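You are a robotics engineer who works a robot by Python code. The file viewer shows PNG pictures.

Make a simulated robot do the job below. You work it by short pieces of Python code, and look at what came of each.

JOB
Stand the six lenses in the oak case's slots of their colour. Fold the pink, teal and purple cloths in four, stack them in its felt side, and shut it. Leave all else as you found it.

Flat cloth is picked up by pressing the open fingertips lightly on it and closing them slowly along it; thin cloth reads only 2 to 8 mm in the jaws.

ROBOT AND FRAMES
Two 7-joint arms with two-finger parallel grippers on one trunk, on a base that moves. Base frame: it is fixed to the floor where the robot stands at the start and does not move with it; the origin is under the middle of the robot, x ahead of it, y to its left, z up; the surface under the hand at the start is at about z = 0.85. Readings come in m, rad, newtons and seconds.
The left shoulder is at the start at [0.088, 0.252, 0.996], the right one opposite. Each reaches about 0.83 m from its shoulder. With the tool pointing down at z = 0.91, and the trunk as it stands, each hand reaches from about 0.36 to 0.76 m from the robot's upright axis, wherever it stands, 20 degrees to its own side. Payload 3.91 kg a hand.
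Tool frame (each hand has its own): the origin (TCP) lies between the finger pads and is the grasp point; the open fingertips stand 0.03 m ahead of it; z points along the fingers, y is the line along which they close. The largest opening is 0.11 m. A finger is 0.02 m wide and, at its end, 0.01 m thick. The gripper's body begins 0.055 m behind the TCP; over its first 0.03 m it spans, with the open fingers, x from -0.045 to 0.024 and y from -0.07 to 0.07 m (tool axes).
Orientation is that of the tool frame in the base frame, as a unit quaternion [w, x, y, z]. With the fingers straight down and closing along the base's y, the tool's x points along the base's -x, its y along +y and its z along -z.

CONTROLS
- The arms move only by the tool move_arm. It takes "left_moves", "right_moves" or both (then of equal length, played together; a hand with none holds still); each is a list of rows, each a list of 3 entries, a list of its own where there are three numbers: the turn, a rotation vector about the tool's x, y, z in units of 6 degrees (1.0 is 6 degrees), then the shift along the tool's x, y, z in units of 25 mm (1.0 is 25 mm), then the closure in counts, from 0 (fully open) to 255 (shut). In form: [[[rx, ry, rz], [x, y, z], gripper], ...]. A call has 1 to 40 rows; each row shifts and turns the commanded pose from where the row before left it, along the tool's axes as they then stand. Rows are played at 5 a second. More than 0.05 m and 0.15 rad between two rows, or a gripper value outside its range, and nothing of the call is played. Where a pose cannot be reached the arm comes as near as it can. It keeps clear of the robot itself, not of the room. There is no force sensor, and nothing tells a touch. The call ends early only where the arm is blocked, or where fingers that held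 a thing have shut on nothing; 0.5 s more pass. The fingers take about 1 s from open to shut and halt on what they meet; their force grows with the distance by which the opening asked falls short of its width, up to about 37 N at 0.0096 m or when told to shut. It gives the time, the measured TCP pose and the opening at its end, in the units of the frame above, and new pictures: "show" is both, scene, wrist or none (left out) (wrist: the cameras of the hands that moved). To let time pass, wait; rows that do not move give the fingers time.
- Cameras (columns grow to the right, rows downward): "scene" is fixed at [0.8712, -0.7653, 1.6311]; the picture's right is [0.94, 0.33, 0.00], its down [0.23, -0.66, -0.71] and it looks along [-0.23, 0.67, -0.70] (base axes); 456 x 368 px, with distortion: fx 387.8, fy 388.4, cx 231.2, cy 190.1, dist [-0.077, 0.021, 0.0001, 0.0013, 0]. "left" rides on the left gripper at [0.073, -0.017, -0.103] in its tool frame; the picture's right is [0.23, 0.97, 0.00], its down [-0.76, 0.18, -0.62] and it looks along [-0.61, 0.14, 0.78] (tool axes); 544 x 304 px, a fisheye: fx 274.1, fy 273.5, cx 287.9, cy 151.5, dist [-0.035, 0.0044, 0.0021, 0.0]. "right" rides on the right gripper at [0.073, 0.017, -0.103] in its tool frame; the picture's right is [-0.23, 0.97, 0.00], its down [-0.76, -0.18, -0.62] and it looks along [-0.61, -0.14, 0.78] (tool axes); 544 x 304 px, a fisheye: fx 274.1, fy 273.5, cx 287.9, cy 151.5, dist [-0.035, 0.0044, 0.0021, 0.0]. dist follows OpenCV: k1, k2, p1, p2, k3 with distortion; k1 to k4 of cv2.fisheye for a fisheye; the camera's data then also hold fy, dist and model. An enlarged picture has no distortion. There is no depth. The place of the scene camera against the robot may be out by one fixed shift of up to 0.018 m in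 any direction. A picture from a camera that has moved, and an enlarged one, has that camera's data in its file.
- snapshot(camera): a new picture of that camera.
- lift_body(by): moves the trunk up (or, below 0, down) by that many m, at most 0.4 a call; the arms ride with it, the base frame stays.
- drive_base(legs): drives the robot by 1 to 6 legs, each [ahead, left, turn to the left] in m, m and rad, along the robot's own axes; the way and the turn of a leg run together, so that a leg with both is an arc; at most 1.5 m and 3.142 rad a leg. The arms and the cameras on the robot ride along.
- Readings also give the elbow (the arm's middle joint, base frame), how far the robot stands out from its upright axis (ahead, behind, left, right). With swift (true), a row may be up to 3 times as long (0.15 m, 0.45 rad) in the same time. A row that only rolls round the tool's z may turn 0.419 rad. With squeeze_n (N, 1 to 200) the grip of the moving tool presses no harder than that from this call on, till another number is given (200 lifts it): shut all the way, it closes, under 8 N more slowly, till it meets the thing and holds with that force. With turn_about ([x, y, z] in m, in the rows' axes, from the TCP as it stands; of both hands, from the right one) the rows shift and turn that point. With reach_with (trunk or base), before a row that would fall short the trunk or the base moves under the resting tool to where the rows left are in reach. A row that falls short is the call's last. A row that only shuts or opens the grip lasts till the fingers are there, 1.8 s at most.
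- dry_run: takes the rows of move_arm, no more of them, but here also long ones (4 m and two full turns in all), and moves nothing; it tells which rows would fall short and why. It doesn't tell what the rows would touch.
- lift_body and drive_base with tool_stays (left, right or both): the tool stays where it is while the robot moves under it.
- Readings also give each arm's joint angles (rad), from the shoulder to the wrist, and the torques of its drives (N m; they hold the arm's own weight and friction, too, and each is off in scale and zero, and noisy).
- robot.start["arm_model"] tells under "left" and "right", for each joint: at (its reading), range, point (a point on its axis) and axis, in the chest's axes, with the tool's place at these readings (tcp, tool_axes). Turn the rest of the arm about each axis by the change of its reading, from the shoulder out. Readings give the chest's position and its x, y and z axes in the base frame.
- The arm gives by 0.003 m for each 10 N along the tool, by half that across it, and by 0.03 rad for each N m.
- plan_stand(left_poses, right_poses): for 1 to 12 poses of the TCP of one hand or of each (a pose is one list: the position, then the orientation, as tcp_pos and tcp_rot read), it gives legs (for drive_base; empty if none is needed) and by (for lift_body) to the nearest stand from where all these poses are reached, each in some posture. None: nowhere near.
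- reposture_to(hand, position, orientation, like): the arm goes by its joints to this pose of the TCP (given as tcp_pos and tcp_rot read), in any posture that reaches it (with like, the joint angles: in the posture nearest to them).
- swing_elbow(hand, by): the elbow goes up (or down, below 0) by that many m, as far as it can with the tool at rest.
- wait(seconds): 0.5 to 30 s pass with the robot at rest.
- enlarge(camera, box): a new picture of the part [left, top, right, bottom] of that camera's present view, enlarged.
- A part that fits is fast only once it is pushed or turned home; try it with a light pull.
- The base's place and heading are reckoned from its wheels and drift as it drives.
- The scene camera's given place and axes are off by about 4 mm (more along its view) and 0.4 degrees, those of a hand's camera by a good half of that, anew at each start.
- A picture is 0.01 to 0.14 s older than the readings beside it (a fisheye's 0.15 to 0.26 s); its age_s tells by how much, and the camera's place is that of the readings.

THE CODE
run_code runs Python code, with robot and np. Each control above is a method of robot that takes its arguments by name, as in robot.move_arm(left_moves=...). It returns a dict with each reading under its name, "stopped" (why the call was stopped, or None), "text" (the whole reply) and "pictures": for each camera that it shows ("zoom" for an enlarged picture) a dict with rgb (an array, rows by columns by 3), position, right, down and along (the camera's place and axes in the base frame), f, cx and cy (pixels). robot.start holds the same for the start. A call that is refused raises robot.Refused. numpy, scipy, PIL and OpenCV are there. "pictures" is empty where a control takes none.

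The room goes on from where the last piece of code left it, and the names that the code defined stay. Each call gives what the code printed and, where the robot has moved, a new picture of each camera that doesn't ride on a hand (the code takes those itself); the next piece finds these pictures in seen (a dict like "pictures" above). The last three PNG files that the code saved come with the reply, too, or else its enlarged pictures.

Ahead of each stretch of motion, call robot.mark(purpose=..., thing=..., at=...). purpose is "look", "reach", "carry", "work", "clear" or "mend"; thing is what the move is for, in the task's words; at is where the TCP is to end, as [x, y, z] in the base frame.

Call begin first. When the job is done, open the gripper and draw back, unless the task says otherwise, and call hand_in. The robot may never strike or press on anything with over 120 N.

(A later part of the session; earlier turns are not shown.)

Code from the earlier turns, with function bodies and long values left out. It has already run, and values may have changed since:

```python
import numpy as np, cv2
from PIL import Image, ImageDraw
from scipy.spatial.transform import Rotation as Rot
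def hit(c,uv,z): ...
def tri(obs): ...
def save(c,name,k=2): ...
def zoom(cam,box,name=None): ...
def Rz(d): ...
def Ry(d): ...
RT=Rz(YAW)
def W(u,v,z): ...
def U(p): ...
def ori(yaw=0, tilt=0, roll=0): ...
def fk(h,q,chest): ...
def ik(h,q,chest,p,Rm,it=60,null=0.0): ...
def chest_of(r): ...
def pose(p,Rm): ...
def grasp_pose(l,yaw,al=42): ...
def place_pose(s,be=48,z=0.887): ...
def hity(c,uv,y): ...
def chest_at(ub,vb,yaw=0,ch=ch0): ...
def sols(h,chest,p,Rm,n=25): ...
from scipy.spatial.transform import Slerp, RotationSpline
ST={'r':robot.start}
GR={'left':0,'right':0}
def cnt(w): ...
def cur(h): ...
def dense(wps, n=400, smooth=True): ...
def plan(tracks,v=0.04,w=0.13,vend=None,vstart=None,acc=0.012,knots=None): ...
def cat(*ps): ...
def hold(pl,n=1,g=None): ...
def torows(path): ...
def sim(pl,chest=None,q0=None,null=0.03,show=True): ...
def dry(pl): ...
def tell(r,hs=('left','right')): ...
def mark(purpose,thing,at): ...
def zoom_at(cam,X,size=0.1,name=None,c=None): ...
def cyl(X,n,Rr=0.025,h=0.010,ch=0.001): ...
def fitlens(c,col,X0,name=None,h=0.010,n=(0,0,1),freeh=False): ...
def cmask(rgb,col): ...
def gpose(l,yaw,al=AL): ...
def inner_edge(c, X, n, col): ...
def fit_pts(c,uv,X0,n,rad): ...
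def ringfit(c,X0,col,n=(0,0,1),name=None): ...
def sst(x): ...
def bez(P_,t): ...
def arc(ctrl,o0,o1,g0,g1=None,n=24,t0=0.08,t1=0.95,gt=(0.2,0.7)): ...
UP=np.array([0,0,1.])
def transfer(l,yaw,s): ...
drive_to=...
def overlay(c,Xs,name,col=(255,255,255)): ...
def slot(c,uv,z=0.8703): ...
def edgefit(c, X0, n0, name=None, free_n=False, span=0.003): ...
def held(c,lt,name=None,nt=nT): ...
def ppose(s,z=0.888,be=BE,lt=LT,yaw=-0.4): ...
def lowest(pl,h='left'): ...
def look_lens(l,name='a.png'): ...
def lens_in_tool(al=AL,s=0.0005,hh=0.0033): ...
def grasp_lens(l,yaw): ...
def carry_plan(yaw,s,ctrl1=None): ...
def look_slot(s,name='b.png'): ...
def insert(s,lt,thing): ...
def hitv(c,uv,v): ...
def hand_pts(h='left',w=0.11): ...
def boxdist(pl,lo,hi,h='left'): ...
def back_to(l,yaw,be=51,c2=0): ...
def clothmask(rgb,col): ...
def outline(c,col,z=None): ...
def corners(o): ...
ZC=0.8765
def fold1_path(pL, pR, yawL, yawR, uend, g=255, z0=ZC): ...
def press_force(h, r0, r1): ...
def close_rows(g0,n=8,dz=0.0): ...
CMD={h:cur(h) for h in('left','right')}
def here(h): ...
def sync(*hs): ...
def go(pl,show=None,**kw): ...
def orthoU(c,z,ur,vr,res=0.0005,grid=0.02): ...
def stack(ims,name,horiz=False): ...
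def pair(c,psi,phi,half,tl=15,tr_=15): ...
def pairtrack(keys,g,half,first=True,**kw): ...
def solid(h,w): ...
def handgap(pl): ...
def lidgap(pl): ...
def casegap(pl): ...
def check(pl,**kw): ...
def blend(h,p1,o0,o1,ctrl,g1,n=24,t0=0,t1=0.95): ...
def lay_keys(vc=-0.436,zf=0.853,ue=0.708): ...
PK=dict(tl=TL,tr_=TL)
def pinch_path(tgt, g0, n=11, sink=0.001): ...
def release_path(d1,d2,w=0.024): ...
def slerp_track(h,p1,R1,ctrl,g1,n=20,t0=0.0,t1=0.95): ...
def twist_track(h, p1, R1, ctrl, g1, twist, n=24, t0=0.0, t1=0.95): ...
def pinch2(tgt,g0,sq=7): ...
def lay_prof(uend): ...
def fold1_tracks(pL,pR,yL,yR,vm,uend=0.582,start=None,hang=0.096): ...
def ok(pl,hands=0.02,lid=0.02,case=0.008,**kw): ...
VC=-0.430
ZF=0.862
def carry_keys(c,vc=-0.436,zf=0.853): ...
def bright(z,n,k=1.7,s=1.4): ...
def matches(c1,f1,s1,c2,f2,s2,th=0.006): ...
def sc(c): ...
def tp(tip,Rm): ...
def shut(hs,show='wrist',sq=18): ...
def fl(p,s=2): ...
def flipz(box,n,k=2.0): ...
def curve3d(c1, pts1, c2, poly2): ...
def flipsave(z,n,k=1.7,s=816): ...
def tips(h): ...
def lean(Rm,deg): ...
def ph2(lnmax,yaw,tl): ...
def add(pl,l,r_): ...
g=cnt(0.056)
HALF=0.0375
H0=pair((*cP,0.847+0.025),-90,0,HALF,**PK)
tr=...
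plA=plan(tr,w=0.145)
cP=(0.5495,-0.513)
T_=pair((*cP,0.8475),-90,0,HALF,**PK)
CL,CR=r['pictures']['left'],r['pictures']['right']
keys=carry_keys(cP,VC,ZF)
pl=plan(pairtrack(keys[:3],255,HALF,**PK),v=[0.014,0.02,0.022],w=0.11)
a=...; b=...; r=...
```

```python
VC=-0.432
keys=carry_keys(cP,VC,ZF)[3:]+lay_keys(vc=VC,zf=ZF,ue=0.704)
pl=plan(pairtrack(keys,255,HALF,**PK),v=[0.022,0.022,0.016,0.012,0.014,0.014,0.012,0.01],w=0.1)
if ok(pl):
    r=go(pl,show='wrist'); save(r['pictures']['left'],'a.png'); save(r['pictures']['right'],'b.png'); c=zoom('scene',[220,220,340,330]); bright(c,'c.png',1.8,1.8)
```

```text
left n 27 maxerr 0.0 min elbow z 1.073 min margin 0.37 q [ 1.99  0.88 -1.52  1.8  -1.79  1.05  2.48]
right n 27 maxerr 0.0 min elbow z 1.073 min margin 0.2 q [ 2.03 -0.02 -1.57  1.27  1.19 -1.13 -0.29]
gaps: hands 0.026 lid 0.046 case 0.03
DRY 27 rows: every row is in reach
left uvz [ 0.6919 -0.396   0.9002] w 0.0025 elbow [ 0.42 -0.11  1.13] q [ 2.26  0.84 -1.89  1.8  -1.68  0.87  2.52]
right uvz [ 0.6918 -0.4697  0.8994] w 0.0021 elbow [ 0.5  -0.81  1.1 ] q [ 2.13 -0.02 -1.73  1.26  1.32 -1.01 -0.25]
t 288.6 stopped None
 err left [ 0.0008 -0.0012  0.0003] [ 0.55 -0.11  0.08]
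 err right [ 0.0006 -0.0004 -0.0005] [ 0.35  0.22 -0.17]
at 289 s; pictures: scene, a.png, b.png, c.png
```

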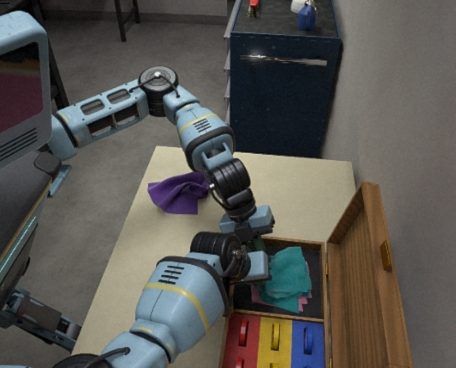

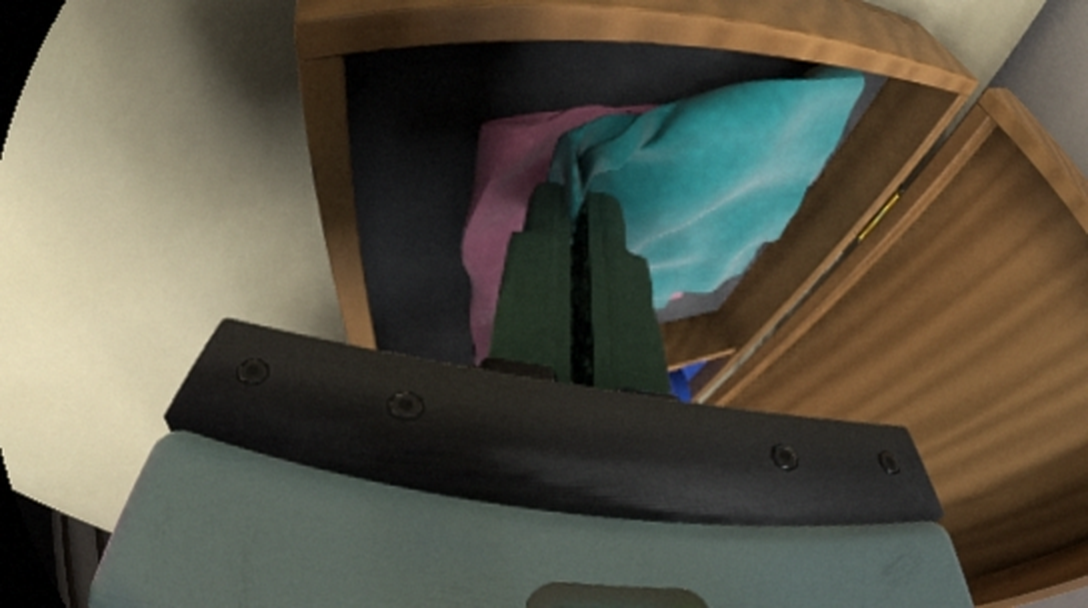

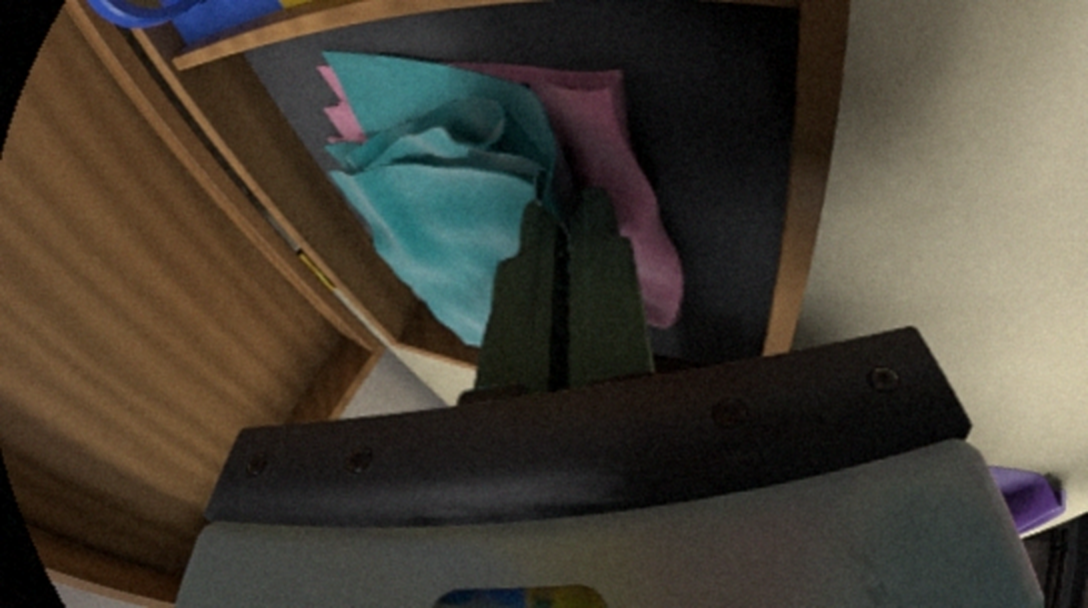

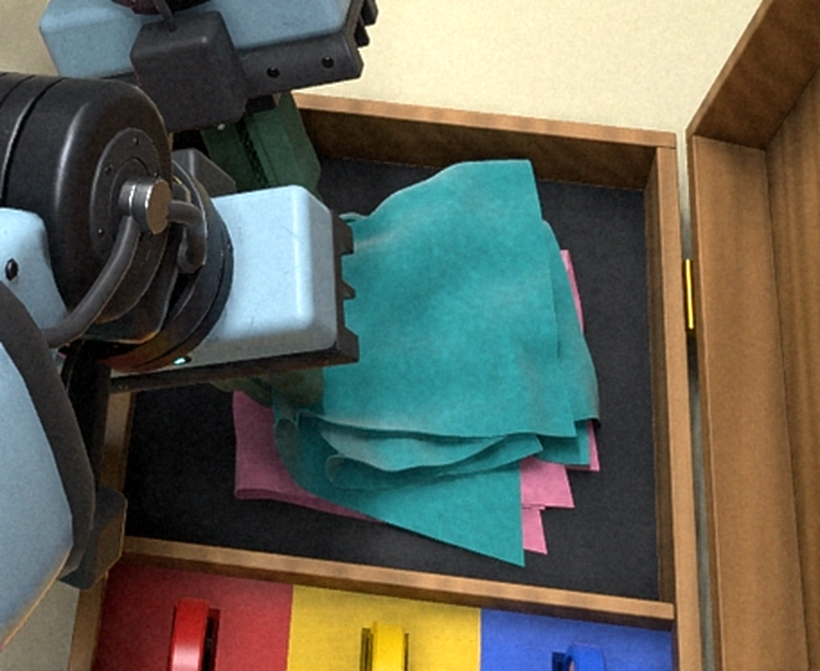

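```python
pl=release_path((-0.013,0,0.004),(-0.022,0,0.085),w=0.022)
if ok(pl):
    mark('clear','teal cloth',W(0.67,VC,0.985)); r=go(pl,show='wrist'); c=zoom('scene',[220,220,340,330]); bright(c,'c.png',1.8,1.8)
    a=zoom('left',[250,0,450,130]); b=zoom('right',[130,0,340,120]); bright(a,'a.png',1.5,1.5); bright(b,'b.png',1.8,1.5)
```

```text
left n 7 maxerr 0.0 min elbow z 1.123 min margin 0.45 q [ 2.33  0.91 -1.7   1.88 -1.59  1.08  2.52]
right n 7 maxerr 0.0 min elbow z 1.103 min margin 0.38 q [ 2.24  0.01 -1.59  1.36  1.38 -1.18 -0.23]
gaps: hands 0.027 lid 0.121 case 0.009
DRY 7 rows: every row is in reach
left uvz [ 0.6695 -0.3966  0.9848] w 0.0216 elbow [ 0.4  -0.1   1.16] q [ 2.41  0.89 -1.82  1.88 -1.56  1.02  2.53]
right uvz [ 0.6699 -0.4705  0.9846] w 0.0221 elbow [ 0.5  -0.82  1.15] q [ 2.26  0.01 -1.63  1.36  1.41 -1.14 -0.22]
t 290.8 stopped None
 err left [ 0.0003 -0.0018 -0.0001] [ 0.55 -0.11  0.08]
 err right [ 0.0008 -0.0012 -0.0003] [ 0.35  0.22 -0.17]
at 291 s; pictures: scene, c.png, a.png, b.png
```

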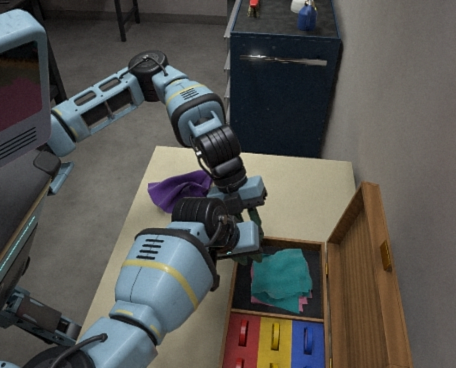

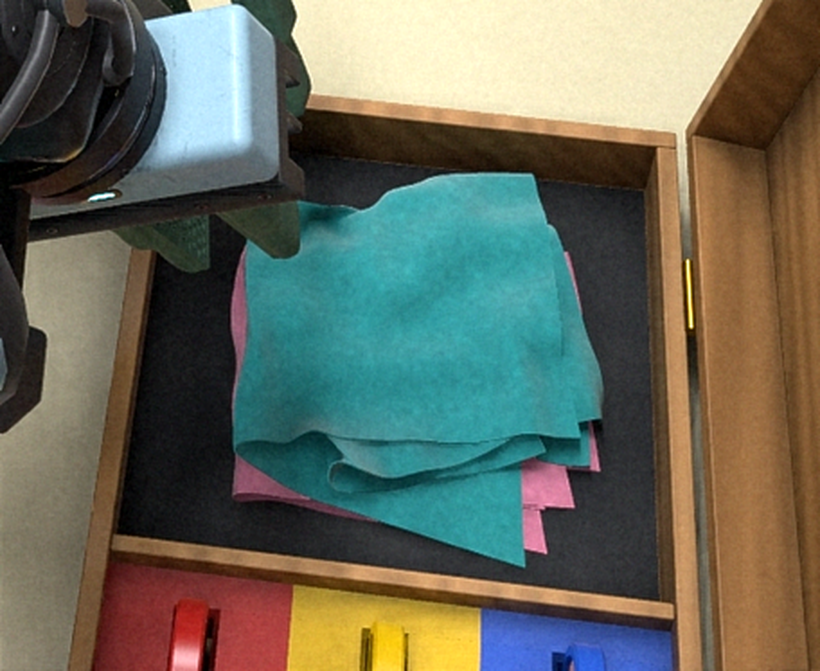

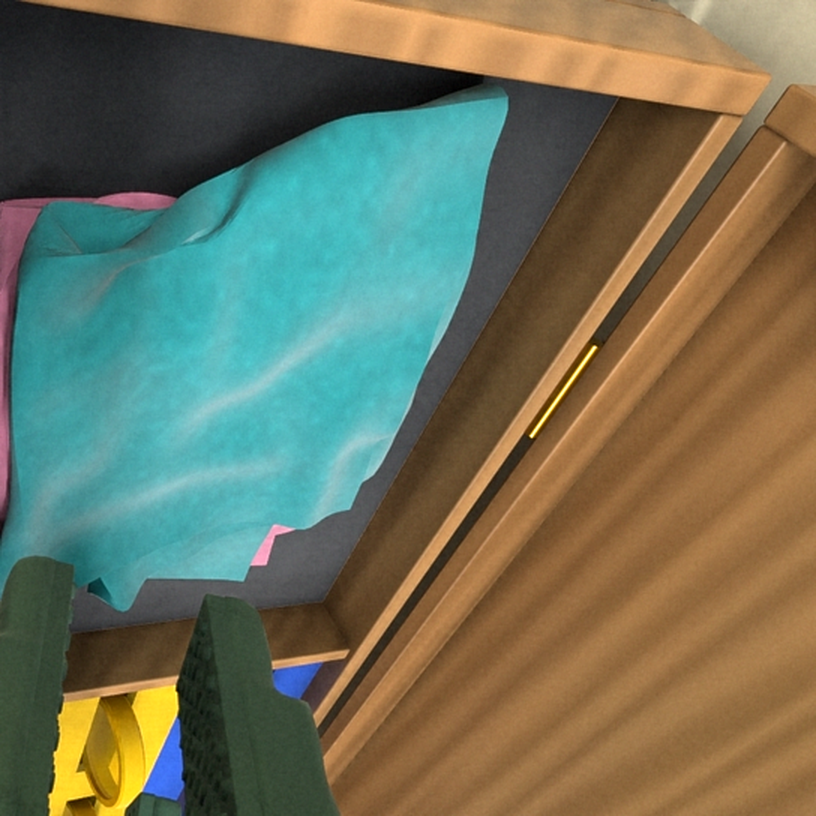

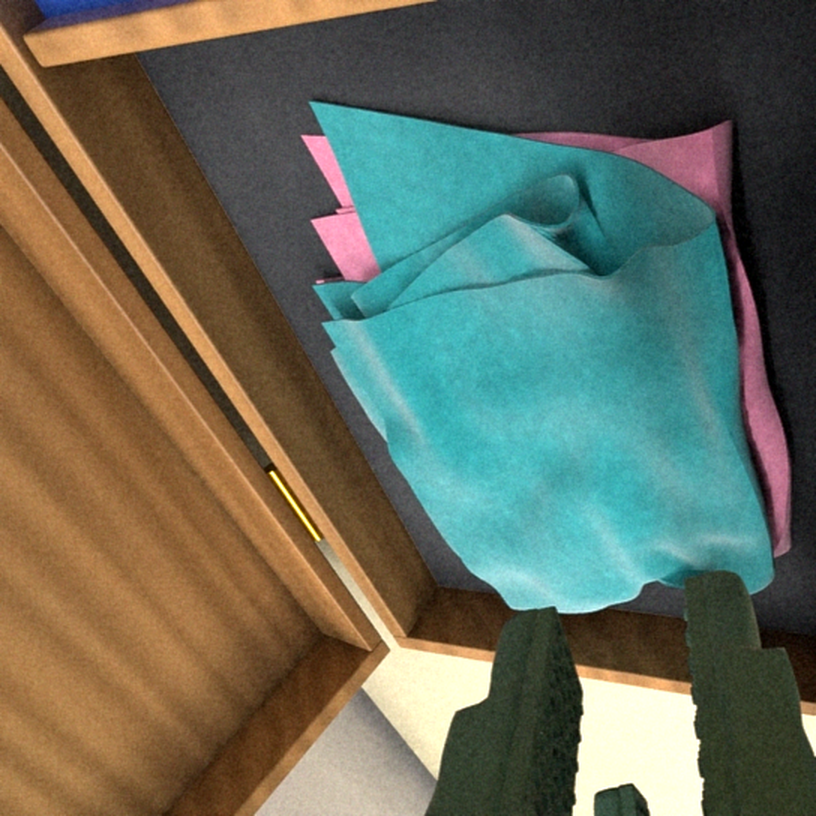

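```python
HC=sc(c); HB=b; HA=a
cs={'T bottom':((525,567),(310,101)),'c2':((588,466),(314,285)),'T top':((580,437),(322,322)),'c4':((602,418),(331,350)),'B kink':((542,452),(350,298)),'crease top':((533,173),(510,608)),'crease2 R':((235,447),(717,215))}
for k,(pc,pb) in cs.items():
    X,e=tri([(HC,np.array(pc)/1.8),(HB,np.array(pb)/1.5)]); print(k,U(X).round(3),e)
print('crease top',U(tri([(HC,np.array((533,173))/1.8),(HA,np.array((507,95))/1.5)])[0]))
im=orthoU(HC,0.867,(0.63,0.86),(-0.56,-0.31),res=0.0003); Image.fromarray(np.clip(np.array(im)*1.6,0,255).astype('u1')).save('c.png')
```

```text
T bottom [ 0.792 -0.51   0.852] [0.0001, 0.0001]
c2 [ 0.814 -0.471  0.859] [0.0002, 0.0002]
T top [ 0.81  -0.465  0.867] [0.0001, 0.0001]
c4 [ 0.819 -0.452  0.861] [0.0002, 0.0002]
B kink [ 0.796 -0.471  0.866] [0.0006, 0.0006]
crease top [ 0.792 -0.351  0.87 ] [0.0006, 0.0006]
crease2 R [ 0.687 -0.489  0.873] [0.0003, 0.0003]
crease top [ 0.7908 -0.3514  0.8699]
at 291 s; pictures: c.png
```

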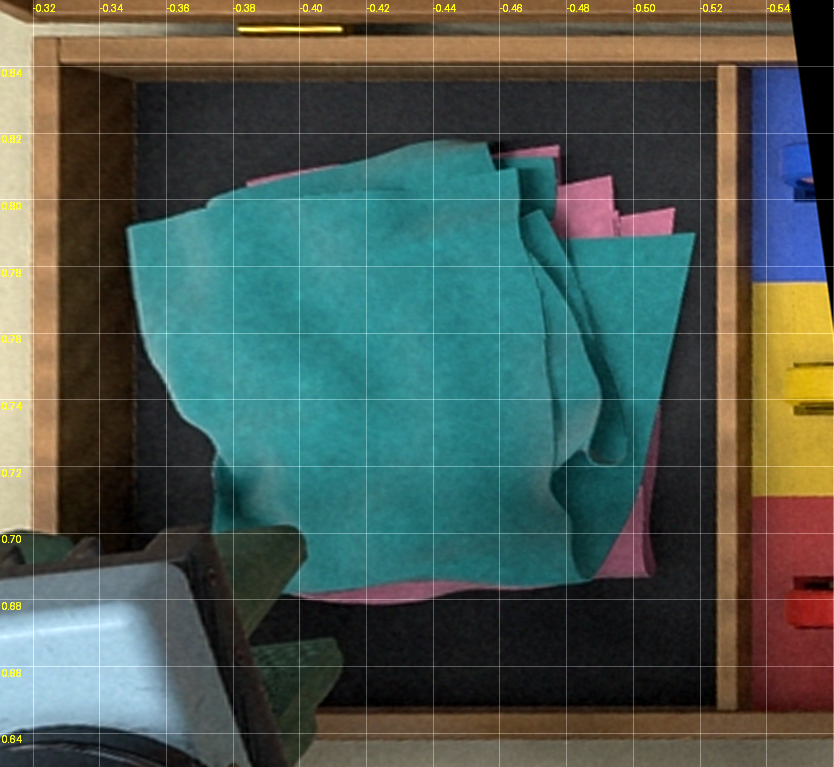

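```python
Rl=lean(ori(270,2),8); gl=cnt(0.016); Rr=ori(90,12); zb=0.8662
pl_l=[here('left'),(tp((0.745,-0.405,0.945),lean(ori(270,8),14)),lean(ori(270,8),14),gl),(tp((0.777,-0.412,0.89),Rl),Rl,gl),(tp((0.778,-0.414,zb+0.001),Rl),Rl,gl),(tp((0.778,-0.422,zb),Rl),Rl,gl),(tp((0.779,-0.446,zb),Rl),Rl,gl)]
pe=tp((0.535,-0.47,0.975),Rr); p0,R0=CMD['right']; sl=Slerp([0,1],Rot.from_matrix([R0,Rr]))
pl_r=[(p0+(pe-p0)*t+W(0,-0.035,0.015)*np.sin(np.pi*t),sl(t).as_matrix(),int(GR['right']+(cnt(0.032)-GR['right'])*t)) for t in(0,0.55,0.92,1,1,1)]
pl=plan({'left':pl_l,'right':pl_r},v=[0.025,0.02,0.008,0.005,0.006],vend=0.004)
if ok(pl):
    mark('mend','teal cloth',pl_l[-1][0]); r=go(pl); c=zoom('scene',[220,220,340,330]); bright(c,'c.png',1.8,1.8); a=zoom('left',[170,20,420,190]); bright(a,'a.png',1.6,1.5)
```

```text
left n 17 maxerr 0.0 min elbow z 1.113 min margin 0.5 q [ 2.16  0.34 -1.75  1.05 -1.5   1.33  2.29]
right n 17 maxerr 0.0 min elbow z 1.155 min margin 0.41 q [ 2.27  0.   -1.49  1.54  1.75 -1.45 -0.04]
gaps: hands 0.027 lid 0.025 case 0.034
DRY 17 rows: every row is in reach
left uvz [ 0.7757 -0.4462  0.8967] w 0.0168 elbow [ 0.5  -0.27  1.13] q [ 2.23  0.32 -1.9   1.05 -1.39  1.26  2.28]
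right uvz [ 0.5359 -0.4764  1.0043] w 0.0299 elbow [ 0.49 -0.82  1.17] q [ 2.31  0.01 -1.52  1.53  1.79 -1.41 -0.04]
t 294.7 stopped None
 err left [ 0.0009 -0.0013  0.0008] [ 0.35 -0.33 -0.07]
 err right [ 0.0009 -0.0002 -0.    ] [ 0.28  0.4  -0.08]
at 295 s; pictures: scene, c.png, a.png
```

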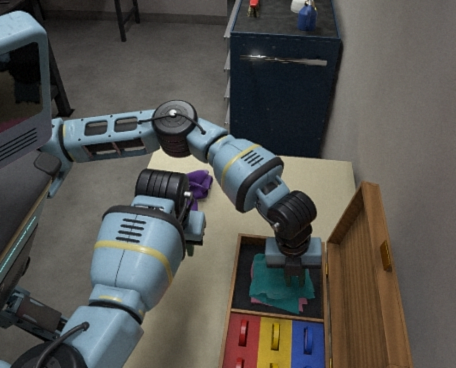

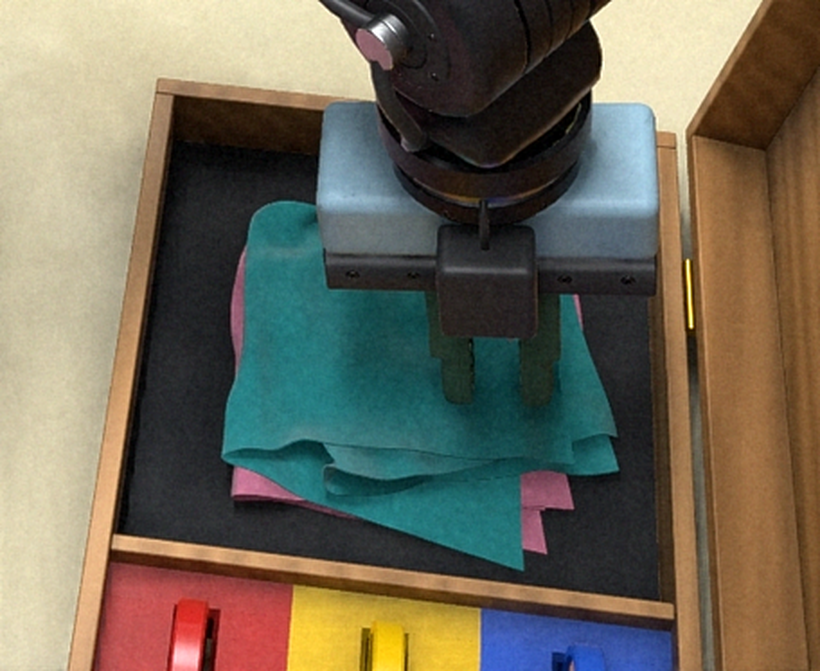

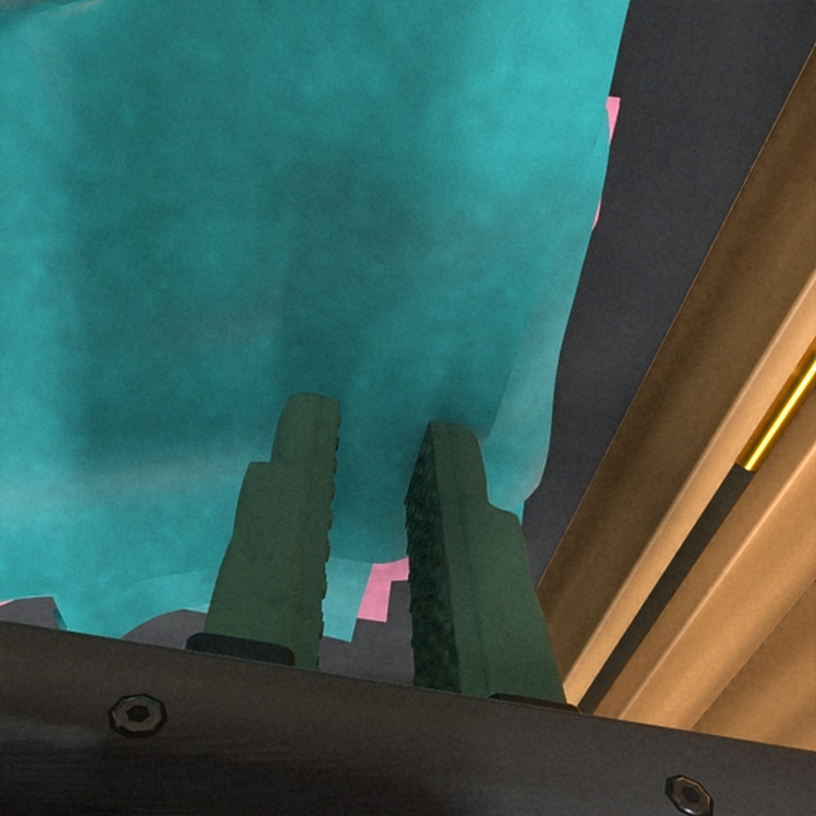

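```python
pl=plan({'left':[here('left'),(tp((0.779,-0.447,zb-0.002),Rl),Rl,gl),(tp((0.773,-0.463,zb-0.002),Rl),Rl,gl)]},v=0.005,vend=0.004)
if ok(pl):
    r0=ST['r']; r=go(pl); print(press_force('left',r0,r)); c=zoom('scene',[220,220,340,330]); bright(c,'c.png',1.8,1.8); a=zoom('left',[170,20,420,190]); bright(a,'a.png',1.6,1.5)
```

```text
left n 4 maxerr 0.0 min elbow z 1.127 min margin 0.68 q [ 2.22  0.3  -1.86  1.07 -1.42  1.28  2.33]
gaps: hands None lid 0.025 case 0.034
DRY 4 rows: every row is in reach
left uvz [ 0.7696 -0.4629  0.8941] w 0.0168 elbow [ 0.5  -0.27  1.13] q [ 2.23  0.3  -1.9   1.07 -1.4   1.26  2.33]
t 296.0 stopped None
 err left [ 0.0008 -0.0009  0.0002] [ 0.43 -0.4  -0.06]
[ 1.4 -0.7 -1.4]
at 296 s; pictures: scene, c.png, a.png
```

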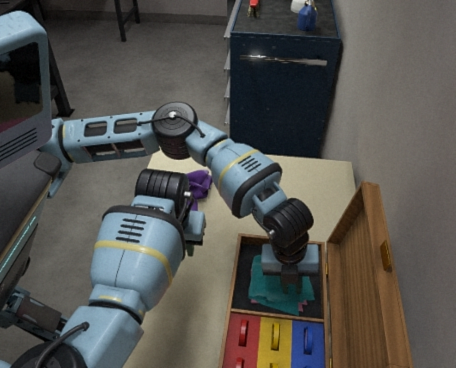

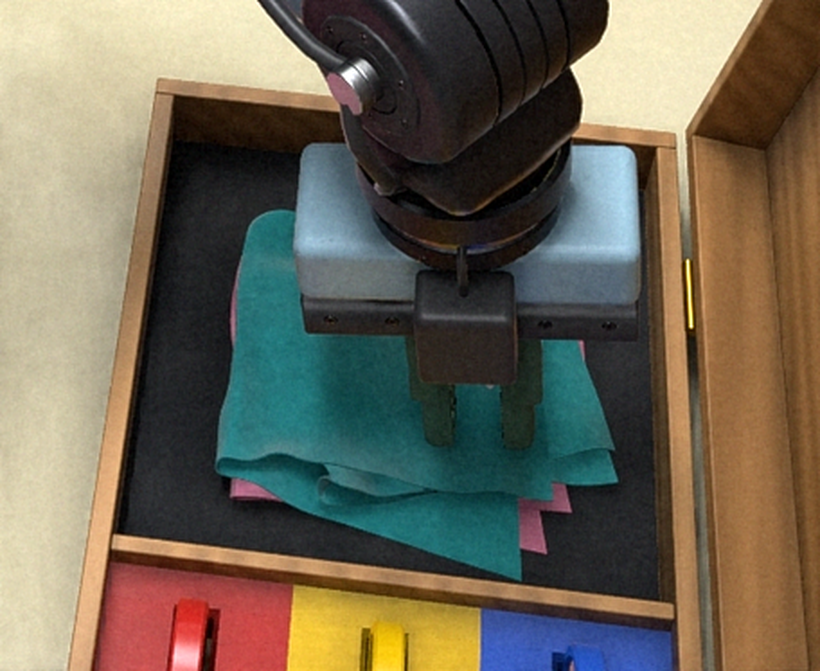

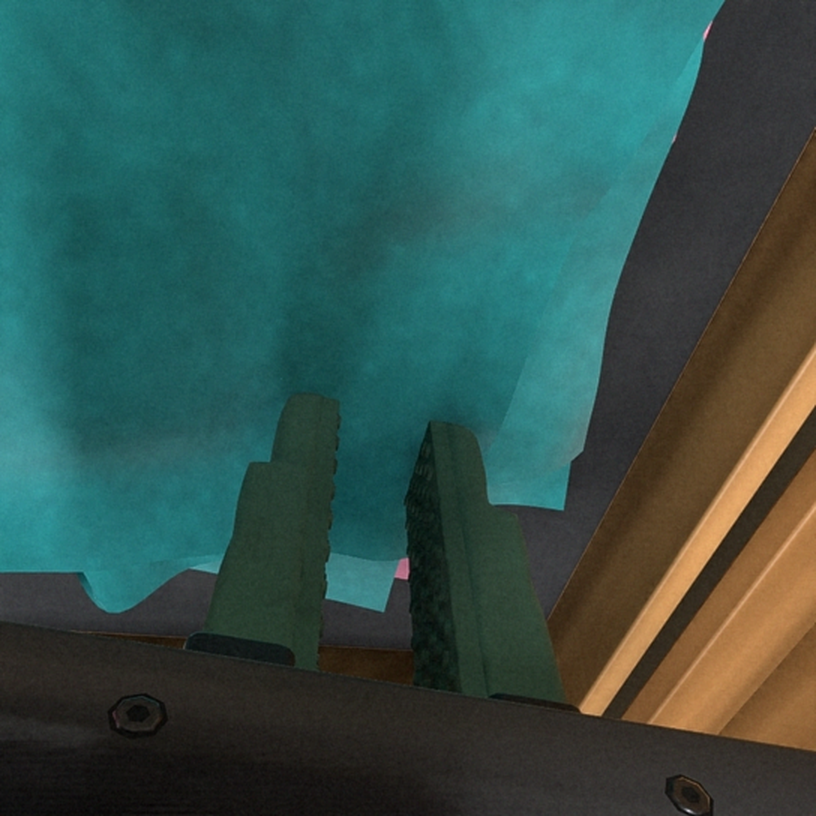

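```python
import inspect
z1=zoom('scene',[220,220,340,330],'a.png')
s=robot.snapshot(camera='scene')['pictures']['scene']
save(s,'b.png') if False else None
from PIL import Image
Image.fromarray(s['rgb']).resize((912,736),Image.LANCZOS).save('b.png')
l=robot.snapshot(camera='left')['pictures']['left']
Image.fromarray(l['rgb']).resize((1088,608),Image.LANCZOS).save('c.png')
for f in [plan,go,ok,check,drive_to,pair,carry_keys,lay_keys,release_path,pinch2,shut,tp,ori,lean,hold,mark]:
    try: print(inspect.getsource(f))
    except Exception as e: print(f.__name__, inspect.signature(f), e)
```

```text
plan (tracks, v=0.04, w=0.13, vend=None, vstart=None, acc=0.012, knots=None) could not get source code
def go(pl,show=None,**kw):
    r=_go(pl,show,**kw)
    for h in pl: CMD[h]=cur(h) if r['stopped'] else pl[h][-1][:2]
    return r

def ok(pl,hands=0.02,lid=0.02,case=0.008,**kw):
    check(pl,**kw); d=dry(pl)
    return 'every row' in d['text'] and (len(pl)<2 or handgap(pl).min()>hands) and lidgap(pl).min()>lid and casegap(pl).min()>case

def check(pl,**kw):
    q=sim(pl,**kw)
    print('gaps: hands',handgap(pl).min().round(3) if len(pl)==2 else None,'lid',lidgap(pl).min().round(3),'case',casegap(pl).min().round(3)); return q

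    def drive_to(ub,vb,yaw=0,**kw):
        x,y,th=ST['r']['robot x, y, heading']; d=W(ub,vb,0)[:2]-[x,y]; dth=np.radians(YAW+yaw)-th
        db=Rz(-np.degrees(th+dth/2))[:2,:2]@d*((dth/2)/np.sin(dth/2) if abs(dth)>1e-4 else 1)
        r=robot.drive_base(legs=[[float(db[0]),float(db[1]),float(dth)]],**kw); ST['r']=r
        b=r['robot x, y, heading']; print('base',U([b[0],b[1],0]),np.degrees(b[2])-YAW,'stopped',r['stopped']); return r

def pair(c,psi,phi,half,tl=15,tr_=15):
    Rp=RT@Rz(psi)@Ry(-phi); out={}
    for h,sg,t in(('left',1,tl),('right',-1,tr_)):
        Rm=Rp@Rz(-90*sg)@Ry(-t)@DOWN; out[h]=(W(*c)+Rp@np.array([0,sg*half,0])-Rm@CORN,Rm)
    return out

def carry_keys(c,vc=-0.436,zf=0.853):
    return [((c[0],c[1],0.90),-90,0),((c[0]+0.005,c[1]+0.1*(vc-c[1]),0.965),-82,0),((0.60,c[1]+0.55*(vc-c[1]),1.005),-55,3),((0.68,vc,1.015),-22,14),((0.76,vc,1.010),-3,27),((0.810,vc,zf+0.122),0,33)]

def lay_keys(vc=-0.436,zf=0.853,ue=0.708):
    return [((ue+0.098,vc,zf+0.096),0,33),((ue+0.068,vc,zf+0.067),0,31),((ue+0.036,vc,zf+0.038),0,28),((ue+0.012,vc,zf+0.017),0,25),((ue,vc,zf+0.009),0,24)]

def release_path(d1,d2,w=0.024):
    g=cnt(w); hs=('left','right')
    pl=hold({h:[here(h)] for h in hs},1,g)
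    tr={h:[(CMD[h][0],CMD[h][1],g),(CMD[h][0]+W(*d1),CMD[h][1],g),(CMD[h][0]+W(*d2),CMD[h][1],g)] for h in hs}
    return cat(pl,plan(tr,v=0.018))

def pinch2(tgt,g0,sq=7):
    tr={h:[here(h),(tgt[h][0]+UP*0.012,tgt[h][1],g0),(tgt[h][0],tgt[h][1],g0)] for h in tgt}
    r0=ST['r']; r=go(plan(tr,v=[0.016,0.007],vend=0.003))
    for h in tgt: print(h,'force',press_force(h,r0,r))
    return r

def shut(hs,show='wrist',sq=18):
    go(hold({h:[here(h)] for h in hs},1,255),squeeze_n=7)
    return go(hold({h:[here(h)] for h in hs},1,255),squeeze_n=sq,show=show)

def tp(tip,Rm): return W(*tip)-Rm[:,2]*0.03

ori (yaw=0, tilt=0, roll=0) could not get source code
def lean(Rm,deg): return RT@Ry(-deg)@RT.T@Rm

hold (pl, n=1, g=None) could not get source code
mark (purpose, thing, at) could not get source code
at 296 s; pictures: a.png, b.png, c.png
```

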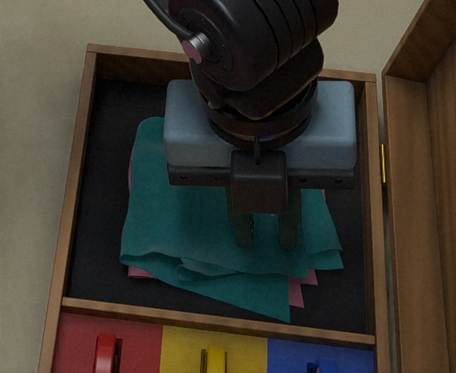

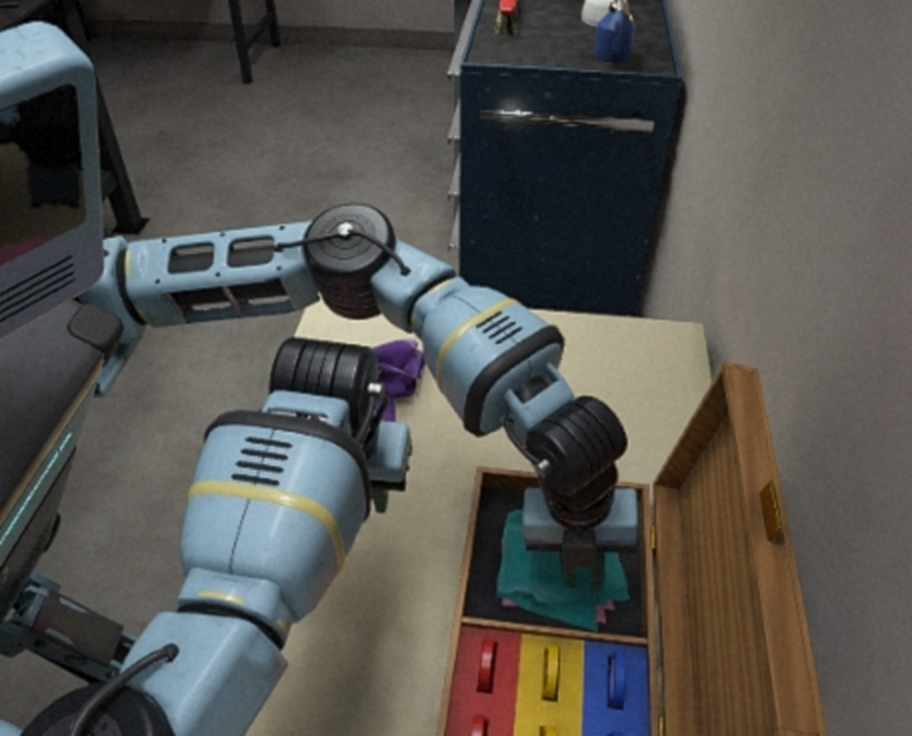

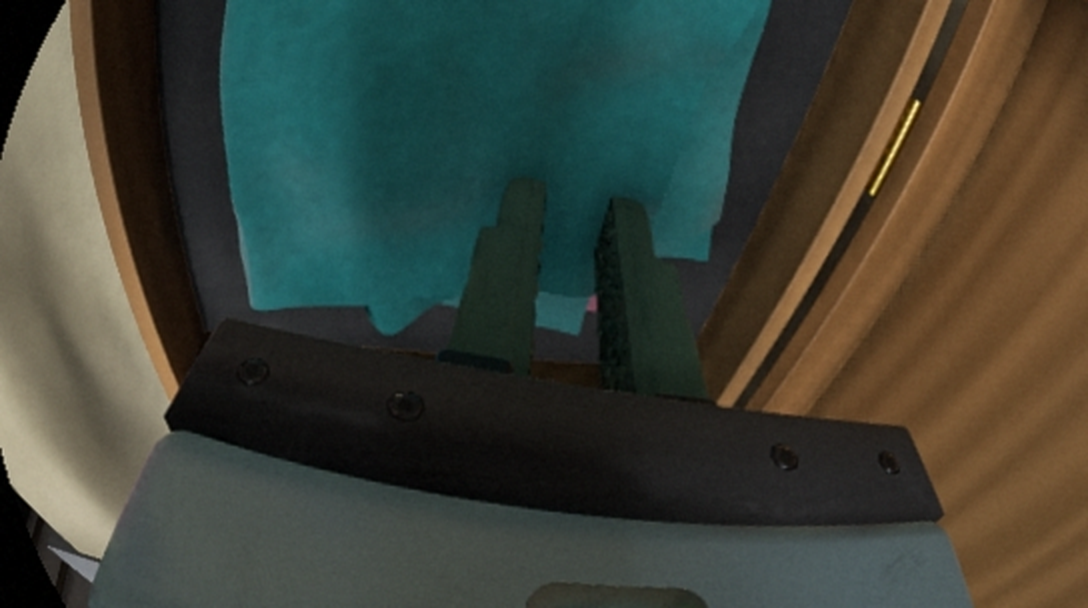

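```python
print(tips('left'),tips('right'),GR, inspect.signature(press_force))
zz=z1
for nm,px,z in [('bot',(290,321),0.856),('top',(305,278),0.868),('in1',(341,268),0.864),('in2',(341,250),0.866),('pink1',(303,306),0.855),('pink2',(316,283),0.858),('botL',(130,266),0.862)]:
    print(nm,U(hit(sc(zz),px,z)).round(3))
Rn=lean(ori(270,2),10)
t0=np.array([0.773,-0.463,0.864])
g=cnt(0.004)
tr={'left':[here('left'),(tp((0.773,-0.465,0.882),CMD['left'][1]),CMD['left'][1],GR['left']),(tp((0.777,-0.498,0.882),Rn),Rn,g),(tp((0.778,-0.503,0.868),Rn),Rn,g),(tp((0.778,-0.503,0.8562),Rn),Rn,g)]}
pl=plan(tr,v=0.012,vend=0.003)
print(len(pl['left']),ok(pl,lid=0.012,case=0.004))
```

```text
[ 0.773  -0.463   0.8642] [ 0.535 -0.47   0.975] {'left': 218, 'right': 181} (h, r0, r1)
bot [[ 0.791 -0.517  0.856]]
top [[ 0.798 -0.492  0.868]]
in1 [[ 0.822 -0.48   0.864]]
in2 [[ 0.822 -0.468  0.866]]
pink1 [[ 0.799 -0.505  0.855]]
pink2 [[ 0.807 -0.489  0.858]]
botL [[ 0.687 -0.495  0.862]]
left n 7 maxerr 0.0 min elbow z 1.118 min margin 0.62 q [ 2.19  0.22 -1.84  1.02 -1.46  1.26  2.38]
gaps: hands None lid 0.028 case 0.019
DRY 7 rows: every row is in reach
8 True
at 296 s; pictures: scene
```

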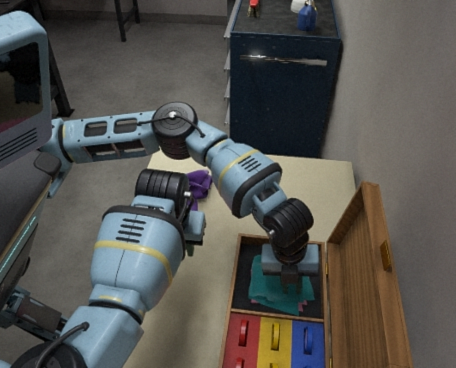

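```python
tr={'left':[here('left'),(tp((0.773,-0.465,0.882),CMD['left'][1]),CMD['left'][1],GR['left']),(tp((0.778,-0.501,0.882),Rn),Rn,g),(tp((0.779,-0.506,0.868),Rn),Rn,g),(tp((0.779,-0.506,0.8565),Rn),Rn,g)]}
pl=plan(tr,v=0.011,vend=0.003)
if ok(pl,lid=0.012,case=0.004):
    mark('reach','teal cloth',pl['left'][-1][0])
    r0=ST['r']; r=go(pl,show='wrist')
    print(r['stopped'],tips('left'),press_force('left',r0,r))
    Image.fromarray(r['pictures']['left']['rgb']).resize((1088,608),Image.LANCZOS).save('c.png')
    z1=zoom('scene',[220,220,340,330],'a.png')
```

```text
left n 8 maxerr 0.0 min elbow z 1.117 min margin 0.61 q [ 2.18  0.21 -1.84  1.01 -1.47  1.26  2.38]
gaps: hands None lid 0.027 case 0.016
DRY 8 rows: every row is in reach
left uvz [ 0.7746 -0.5069  0.8887] w 0.0051 elbow [ 0.5  -0.31  1.12] q [ 2.21  0.18 -1.89  0.99 -1.42  1.24  2.37]
t 298.2 stopped None
 err left [ 0.0008 -0.002   0.0027] [0.59 0.06 0.01]
None [ 0.779  -0.506   0.8565] [-1.2 -0.5  4.8]
at 298 s; pictures: scene, c.png, a.png
```

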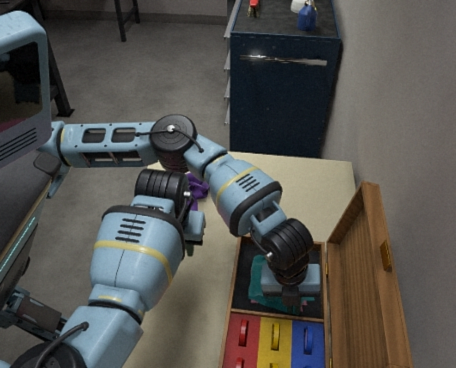

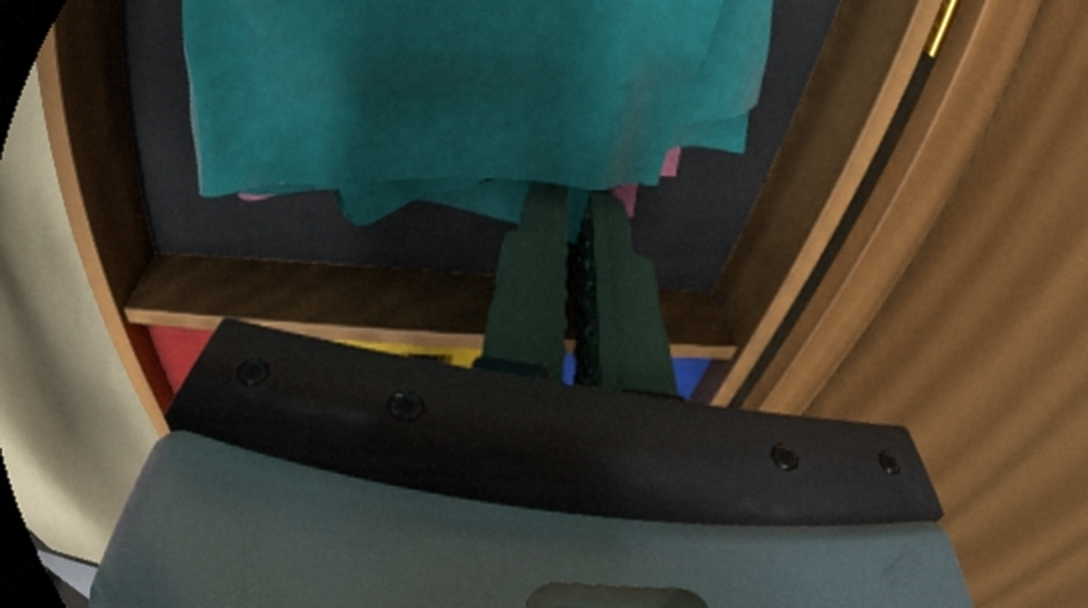

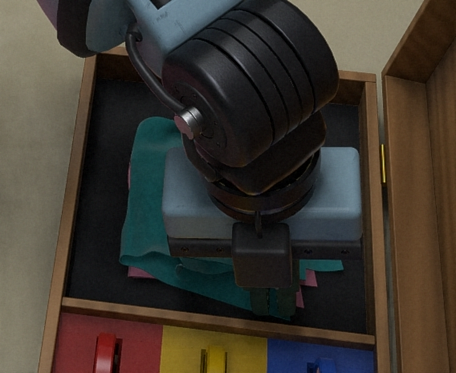

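```python
tr={'left':[here('left'),(tp((0.795,-0.493,0.8565),Rn),Rn,g)]}
p1=plan(tr,v=0.005,vend=0.002)
tr2={'left':[(tp((0.795,-0.493,0.8565),Rn),Rn,g),(tp((0.794,-0.496,0.868),Rn),Rn,g),(tp((0.785,-0.497,0.90),Rn),Rn,g),(tp((0.755,-0.48,0.94),Rn),Rn,g)]}
pl=cat(p1,plan(tr2,v=0.018))
if ok(pl,lid=0.010,case=0.004):
    mark('work','teal cloth',tp((0.795,-0.493,0.8565),Rn))
    r=go(pl,show='wrist')
    Image.fromarray(r['pictures']['left']['rgb']).resize((1088,608),Image.LANCZOS).save('c.png')
    z1=zoom('scene',[220,220,340,330],'a.png')
```

```text
left n 12 maxerr 0.0 min elbow z 1.113 min margin 0.58 q [ 2.32  0.34 -1.78  1.19 -1.43  1.39  2.42]
gaps: hands None lid 0.011 case 0.016
DRY 12 rows: every row is in reach
left uvz [ 0.7499 -0.4808  0.9698] w 0.0039 elbow [ 0.49 -0.27  1.17] q [ 2.36  0.32 -1.85  1.19 -1.39  1.35  2.42]
t 301.1 stopped None
 err left [ 0.0001 -0.0018  0.0003] [ 0.54 -0.19  0.  ]
at 301 s; pictures: scene, c.png, a.png
```

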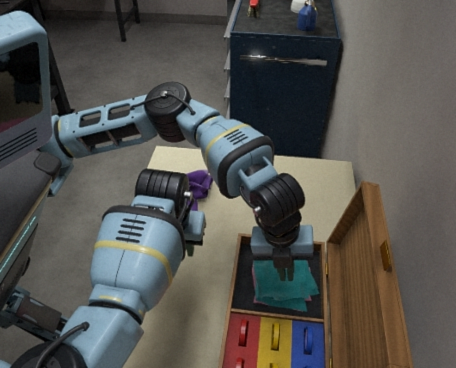

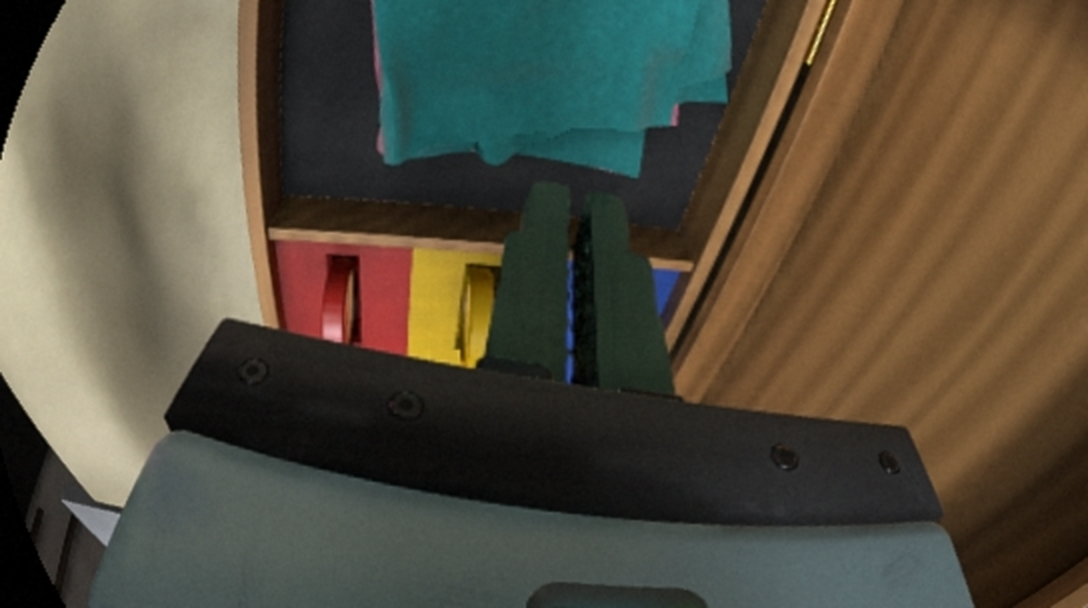

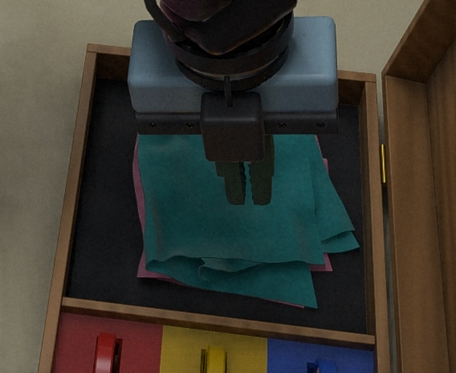

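```python
L=r['pictures']['left']
zz=z1
P={'bot':((317,308),(638/2,178/2)),'top':((323,263),(675/2,126/2)),'in1':((360,247),(726/2,103/2)),'pink2':((331,270),(678/2,126/2)),'topL':((145,262),(386/2,164/2))}
for k,(a,b) in P.items():
    print(k,[U(hit(sc(zz),a,z)).round(4) for z in (0.857,0.868)],[U(hit(L,b,z)).round(4) for z in (0.857,0.868)])
print(U(hit(sc(zz),(355,232),0.862)).round(4),U(hit(sc(zz),(260,297),0.857)).round(4))
o1=orthoU(sc(zz),0.858,(0.66,0.86),(-0.55,-0.35),0.0004)
o2=orthoU(L,0.858,(0.66,0.86),(-0.55,-0.35),0.0004)
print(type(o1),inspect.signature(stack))
z2=zoom('scene',[275,270,330,320],'a.png')
z3=zoom('left',[250,0,400,120],'b.png')
```

```text
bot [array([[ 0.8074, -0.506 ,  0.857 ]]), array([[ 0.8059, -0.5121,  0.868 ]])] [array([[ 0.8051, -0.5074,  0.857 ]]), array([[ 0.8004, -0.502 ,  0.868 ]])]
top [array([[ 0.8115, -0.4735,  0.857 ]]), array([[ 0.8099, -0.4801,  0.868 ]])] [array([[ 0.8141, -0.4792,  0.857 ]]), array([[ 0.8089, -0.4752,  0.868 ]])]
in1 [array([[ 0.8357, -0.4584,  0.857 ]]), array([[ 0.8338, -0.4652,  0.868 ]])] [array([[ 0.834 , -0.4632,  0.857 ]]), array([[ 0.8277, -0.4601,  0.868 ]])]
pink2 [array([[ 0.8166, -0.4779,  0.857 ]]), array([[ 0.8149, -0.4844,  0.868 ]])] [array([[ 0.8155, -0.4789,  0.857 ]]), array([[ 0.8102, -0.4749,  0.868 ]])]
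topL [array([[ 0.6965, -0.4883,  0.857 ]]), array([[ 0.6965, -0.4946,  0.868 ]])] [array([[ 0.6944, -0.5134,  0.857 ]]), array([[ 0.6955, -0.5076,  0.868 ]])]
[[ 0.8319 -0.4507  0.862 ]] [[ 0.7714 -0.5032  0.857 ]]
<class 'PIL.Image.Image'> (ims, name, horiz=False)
at 301 s; pictures: a.png, b.png
```

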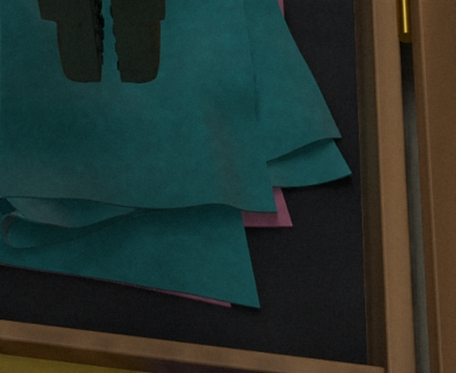

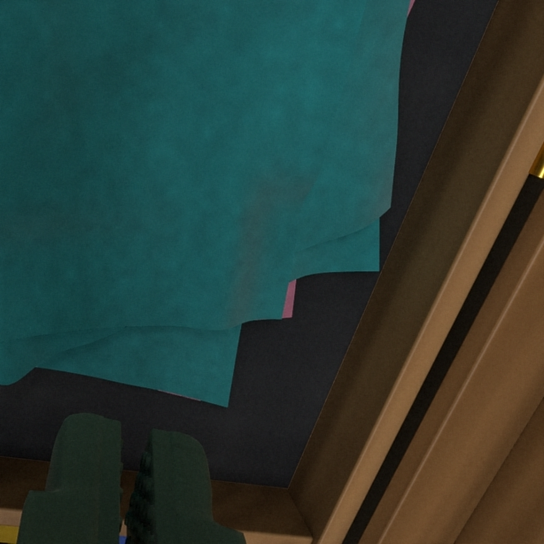

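```python
def Rx_(d):
    a=np.radians(d); return np.array([[1,0,0],[0,np.cos(a),-np.sin(a)],[0,np.sin(a),np.cos(a)]])
yw=168
Rs=RT@Rz(yw-180)@Rx_(7.0)@Ry(-13)@Rz(180-yw)@RT.T@ori(yw,0)
w0,w1=0.050,0.031
cA=lambda w:np.array([-0.01,w/2+0.01,0.03]); cB=lambda w:np.array([-0.01,-w/2,0.03])
p0=W(0.788,-0.5005,0.8545)-Rs@cA(w0)
p1_=p0+Rs@cB(w0)-Rs@cB(w1); 
p1_[2]-= (p1_+Rs@cA(w1))[2]-0.8545
print('A0',U(p0+Rs@cA(w0)),'B0',U(p0+Rs@cB(w0)),'A1',U(p1_+Rs@cA(w1)),'B1',U(p1_+Rs@cB(w1)))
print('cam',U(p0+Rs@np.array([0.073,-0.017,-0.103])))
g0=cnt(w0)
Rm_=lean(ori(215,0),14)
tr={'left':[here('left'),(tp((0.755,-0.472,0.925),Rm_),Rm_,g0),(p0+W(-0.012,0,0.035),Rs,g0),(p0+UP*0.015,Rs,g0),(p0,Rs,g0)]}
pl=plan(tr,v=[0.03,0.03,0.014,0.007],vend=0.003,w=0.14)
print(len(pl['left']),ok(pl,lid=-0.005,case=0.004),lidgap(pl).round(3))
plb=dict(pl); plb['right']=[here('right')]*len(pl['left']); print(handgap(plb).min())
```

```text
A0 [ 0.788  -0.5005  0.8545] B0 [ 0.8004 -0.4422  0.8618] A1 [ 0.7919 -0.4821  0.8545] B1 [ 0.8004 -0.4422  0.8595]
cam [ 0.8448 -0.4783  1.008 ]
left n 19 maxerr 0.0 min elbow z 1.106 min margin 0.62 q [ 2.14  0.22 -1.76  0.96 -1.65  1.32  0.56]
gaps: hands None lid 0.003 case 0.018
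DRY 19 rows: every row is in reach
20 True [0.065 0.065 0.066 0.067 0.069 0.072 0.075 0.074 0.075 0.076 0.068 0.057 0.046 0.035 0.026 0.019 0.009 0.006 0.005 0.003]
0.044599671315239967
at 301 s; pictures: scene
```

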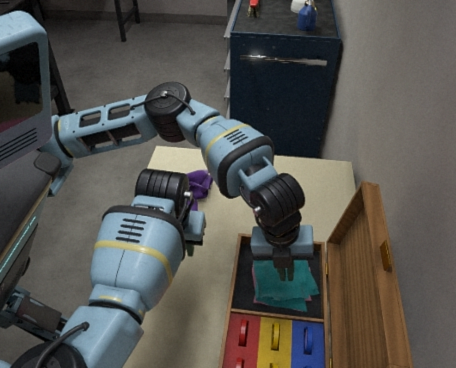

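```python
mark('reach','teal cloth',p0)
ra=go({'left':pl['left'][:-2]})
r=go(plan({'left':[here('left'),(p0,Rs,g0)]},v=0.006,vend=0.003),show='wrist')
print(press_force('left',ra,r))
Image.fromarray(r['pictures']['left']['rgb']).resize((1088,608),Image.LANCZOS).save('c.png')
z1=zoom('scene',[220,220,340,330],'a.png')
```

```text
left uvz [ 0.7985 -0.4726  0.9032] w 0.0499 elbow [ 0.5  -0.31  1.13] q [ 2.21  0.2  -1.87  0.94 -1.54  1.29  0.55]
t 304.8 stopped None
 err left [ 0.0011 -0.0017  0.0005] [0.46 0.03 0.05]
left uvz [ 0.7979 -0.4723  0.8919] w 0.0499 elbow [ 0.5  -0.31  1.12] q [ 2.19  0.2  -1.87  0.94 -1.56  1.27  0.55]
t 305.7 stopped None
 err left [ 0.0006 -0.0014  0.0019] [0.46 0.03 0.05]
[-1.3 -0.5  4.1]
at 306 s; pictures: scene, c.png, a.png
```

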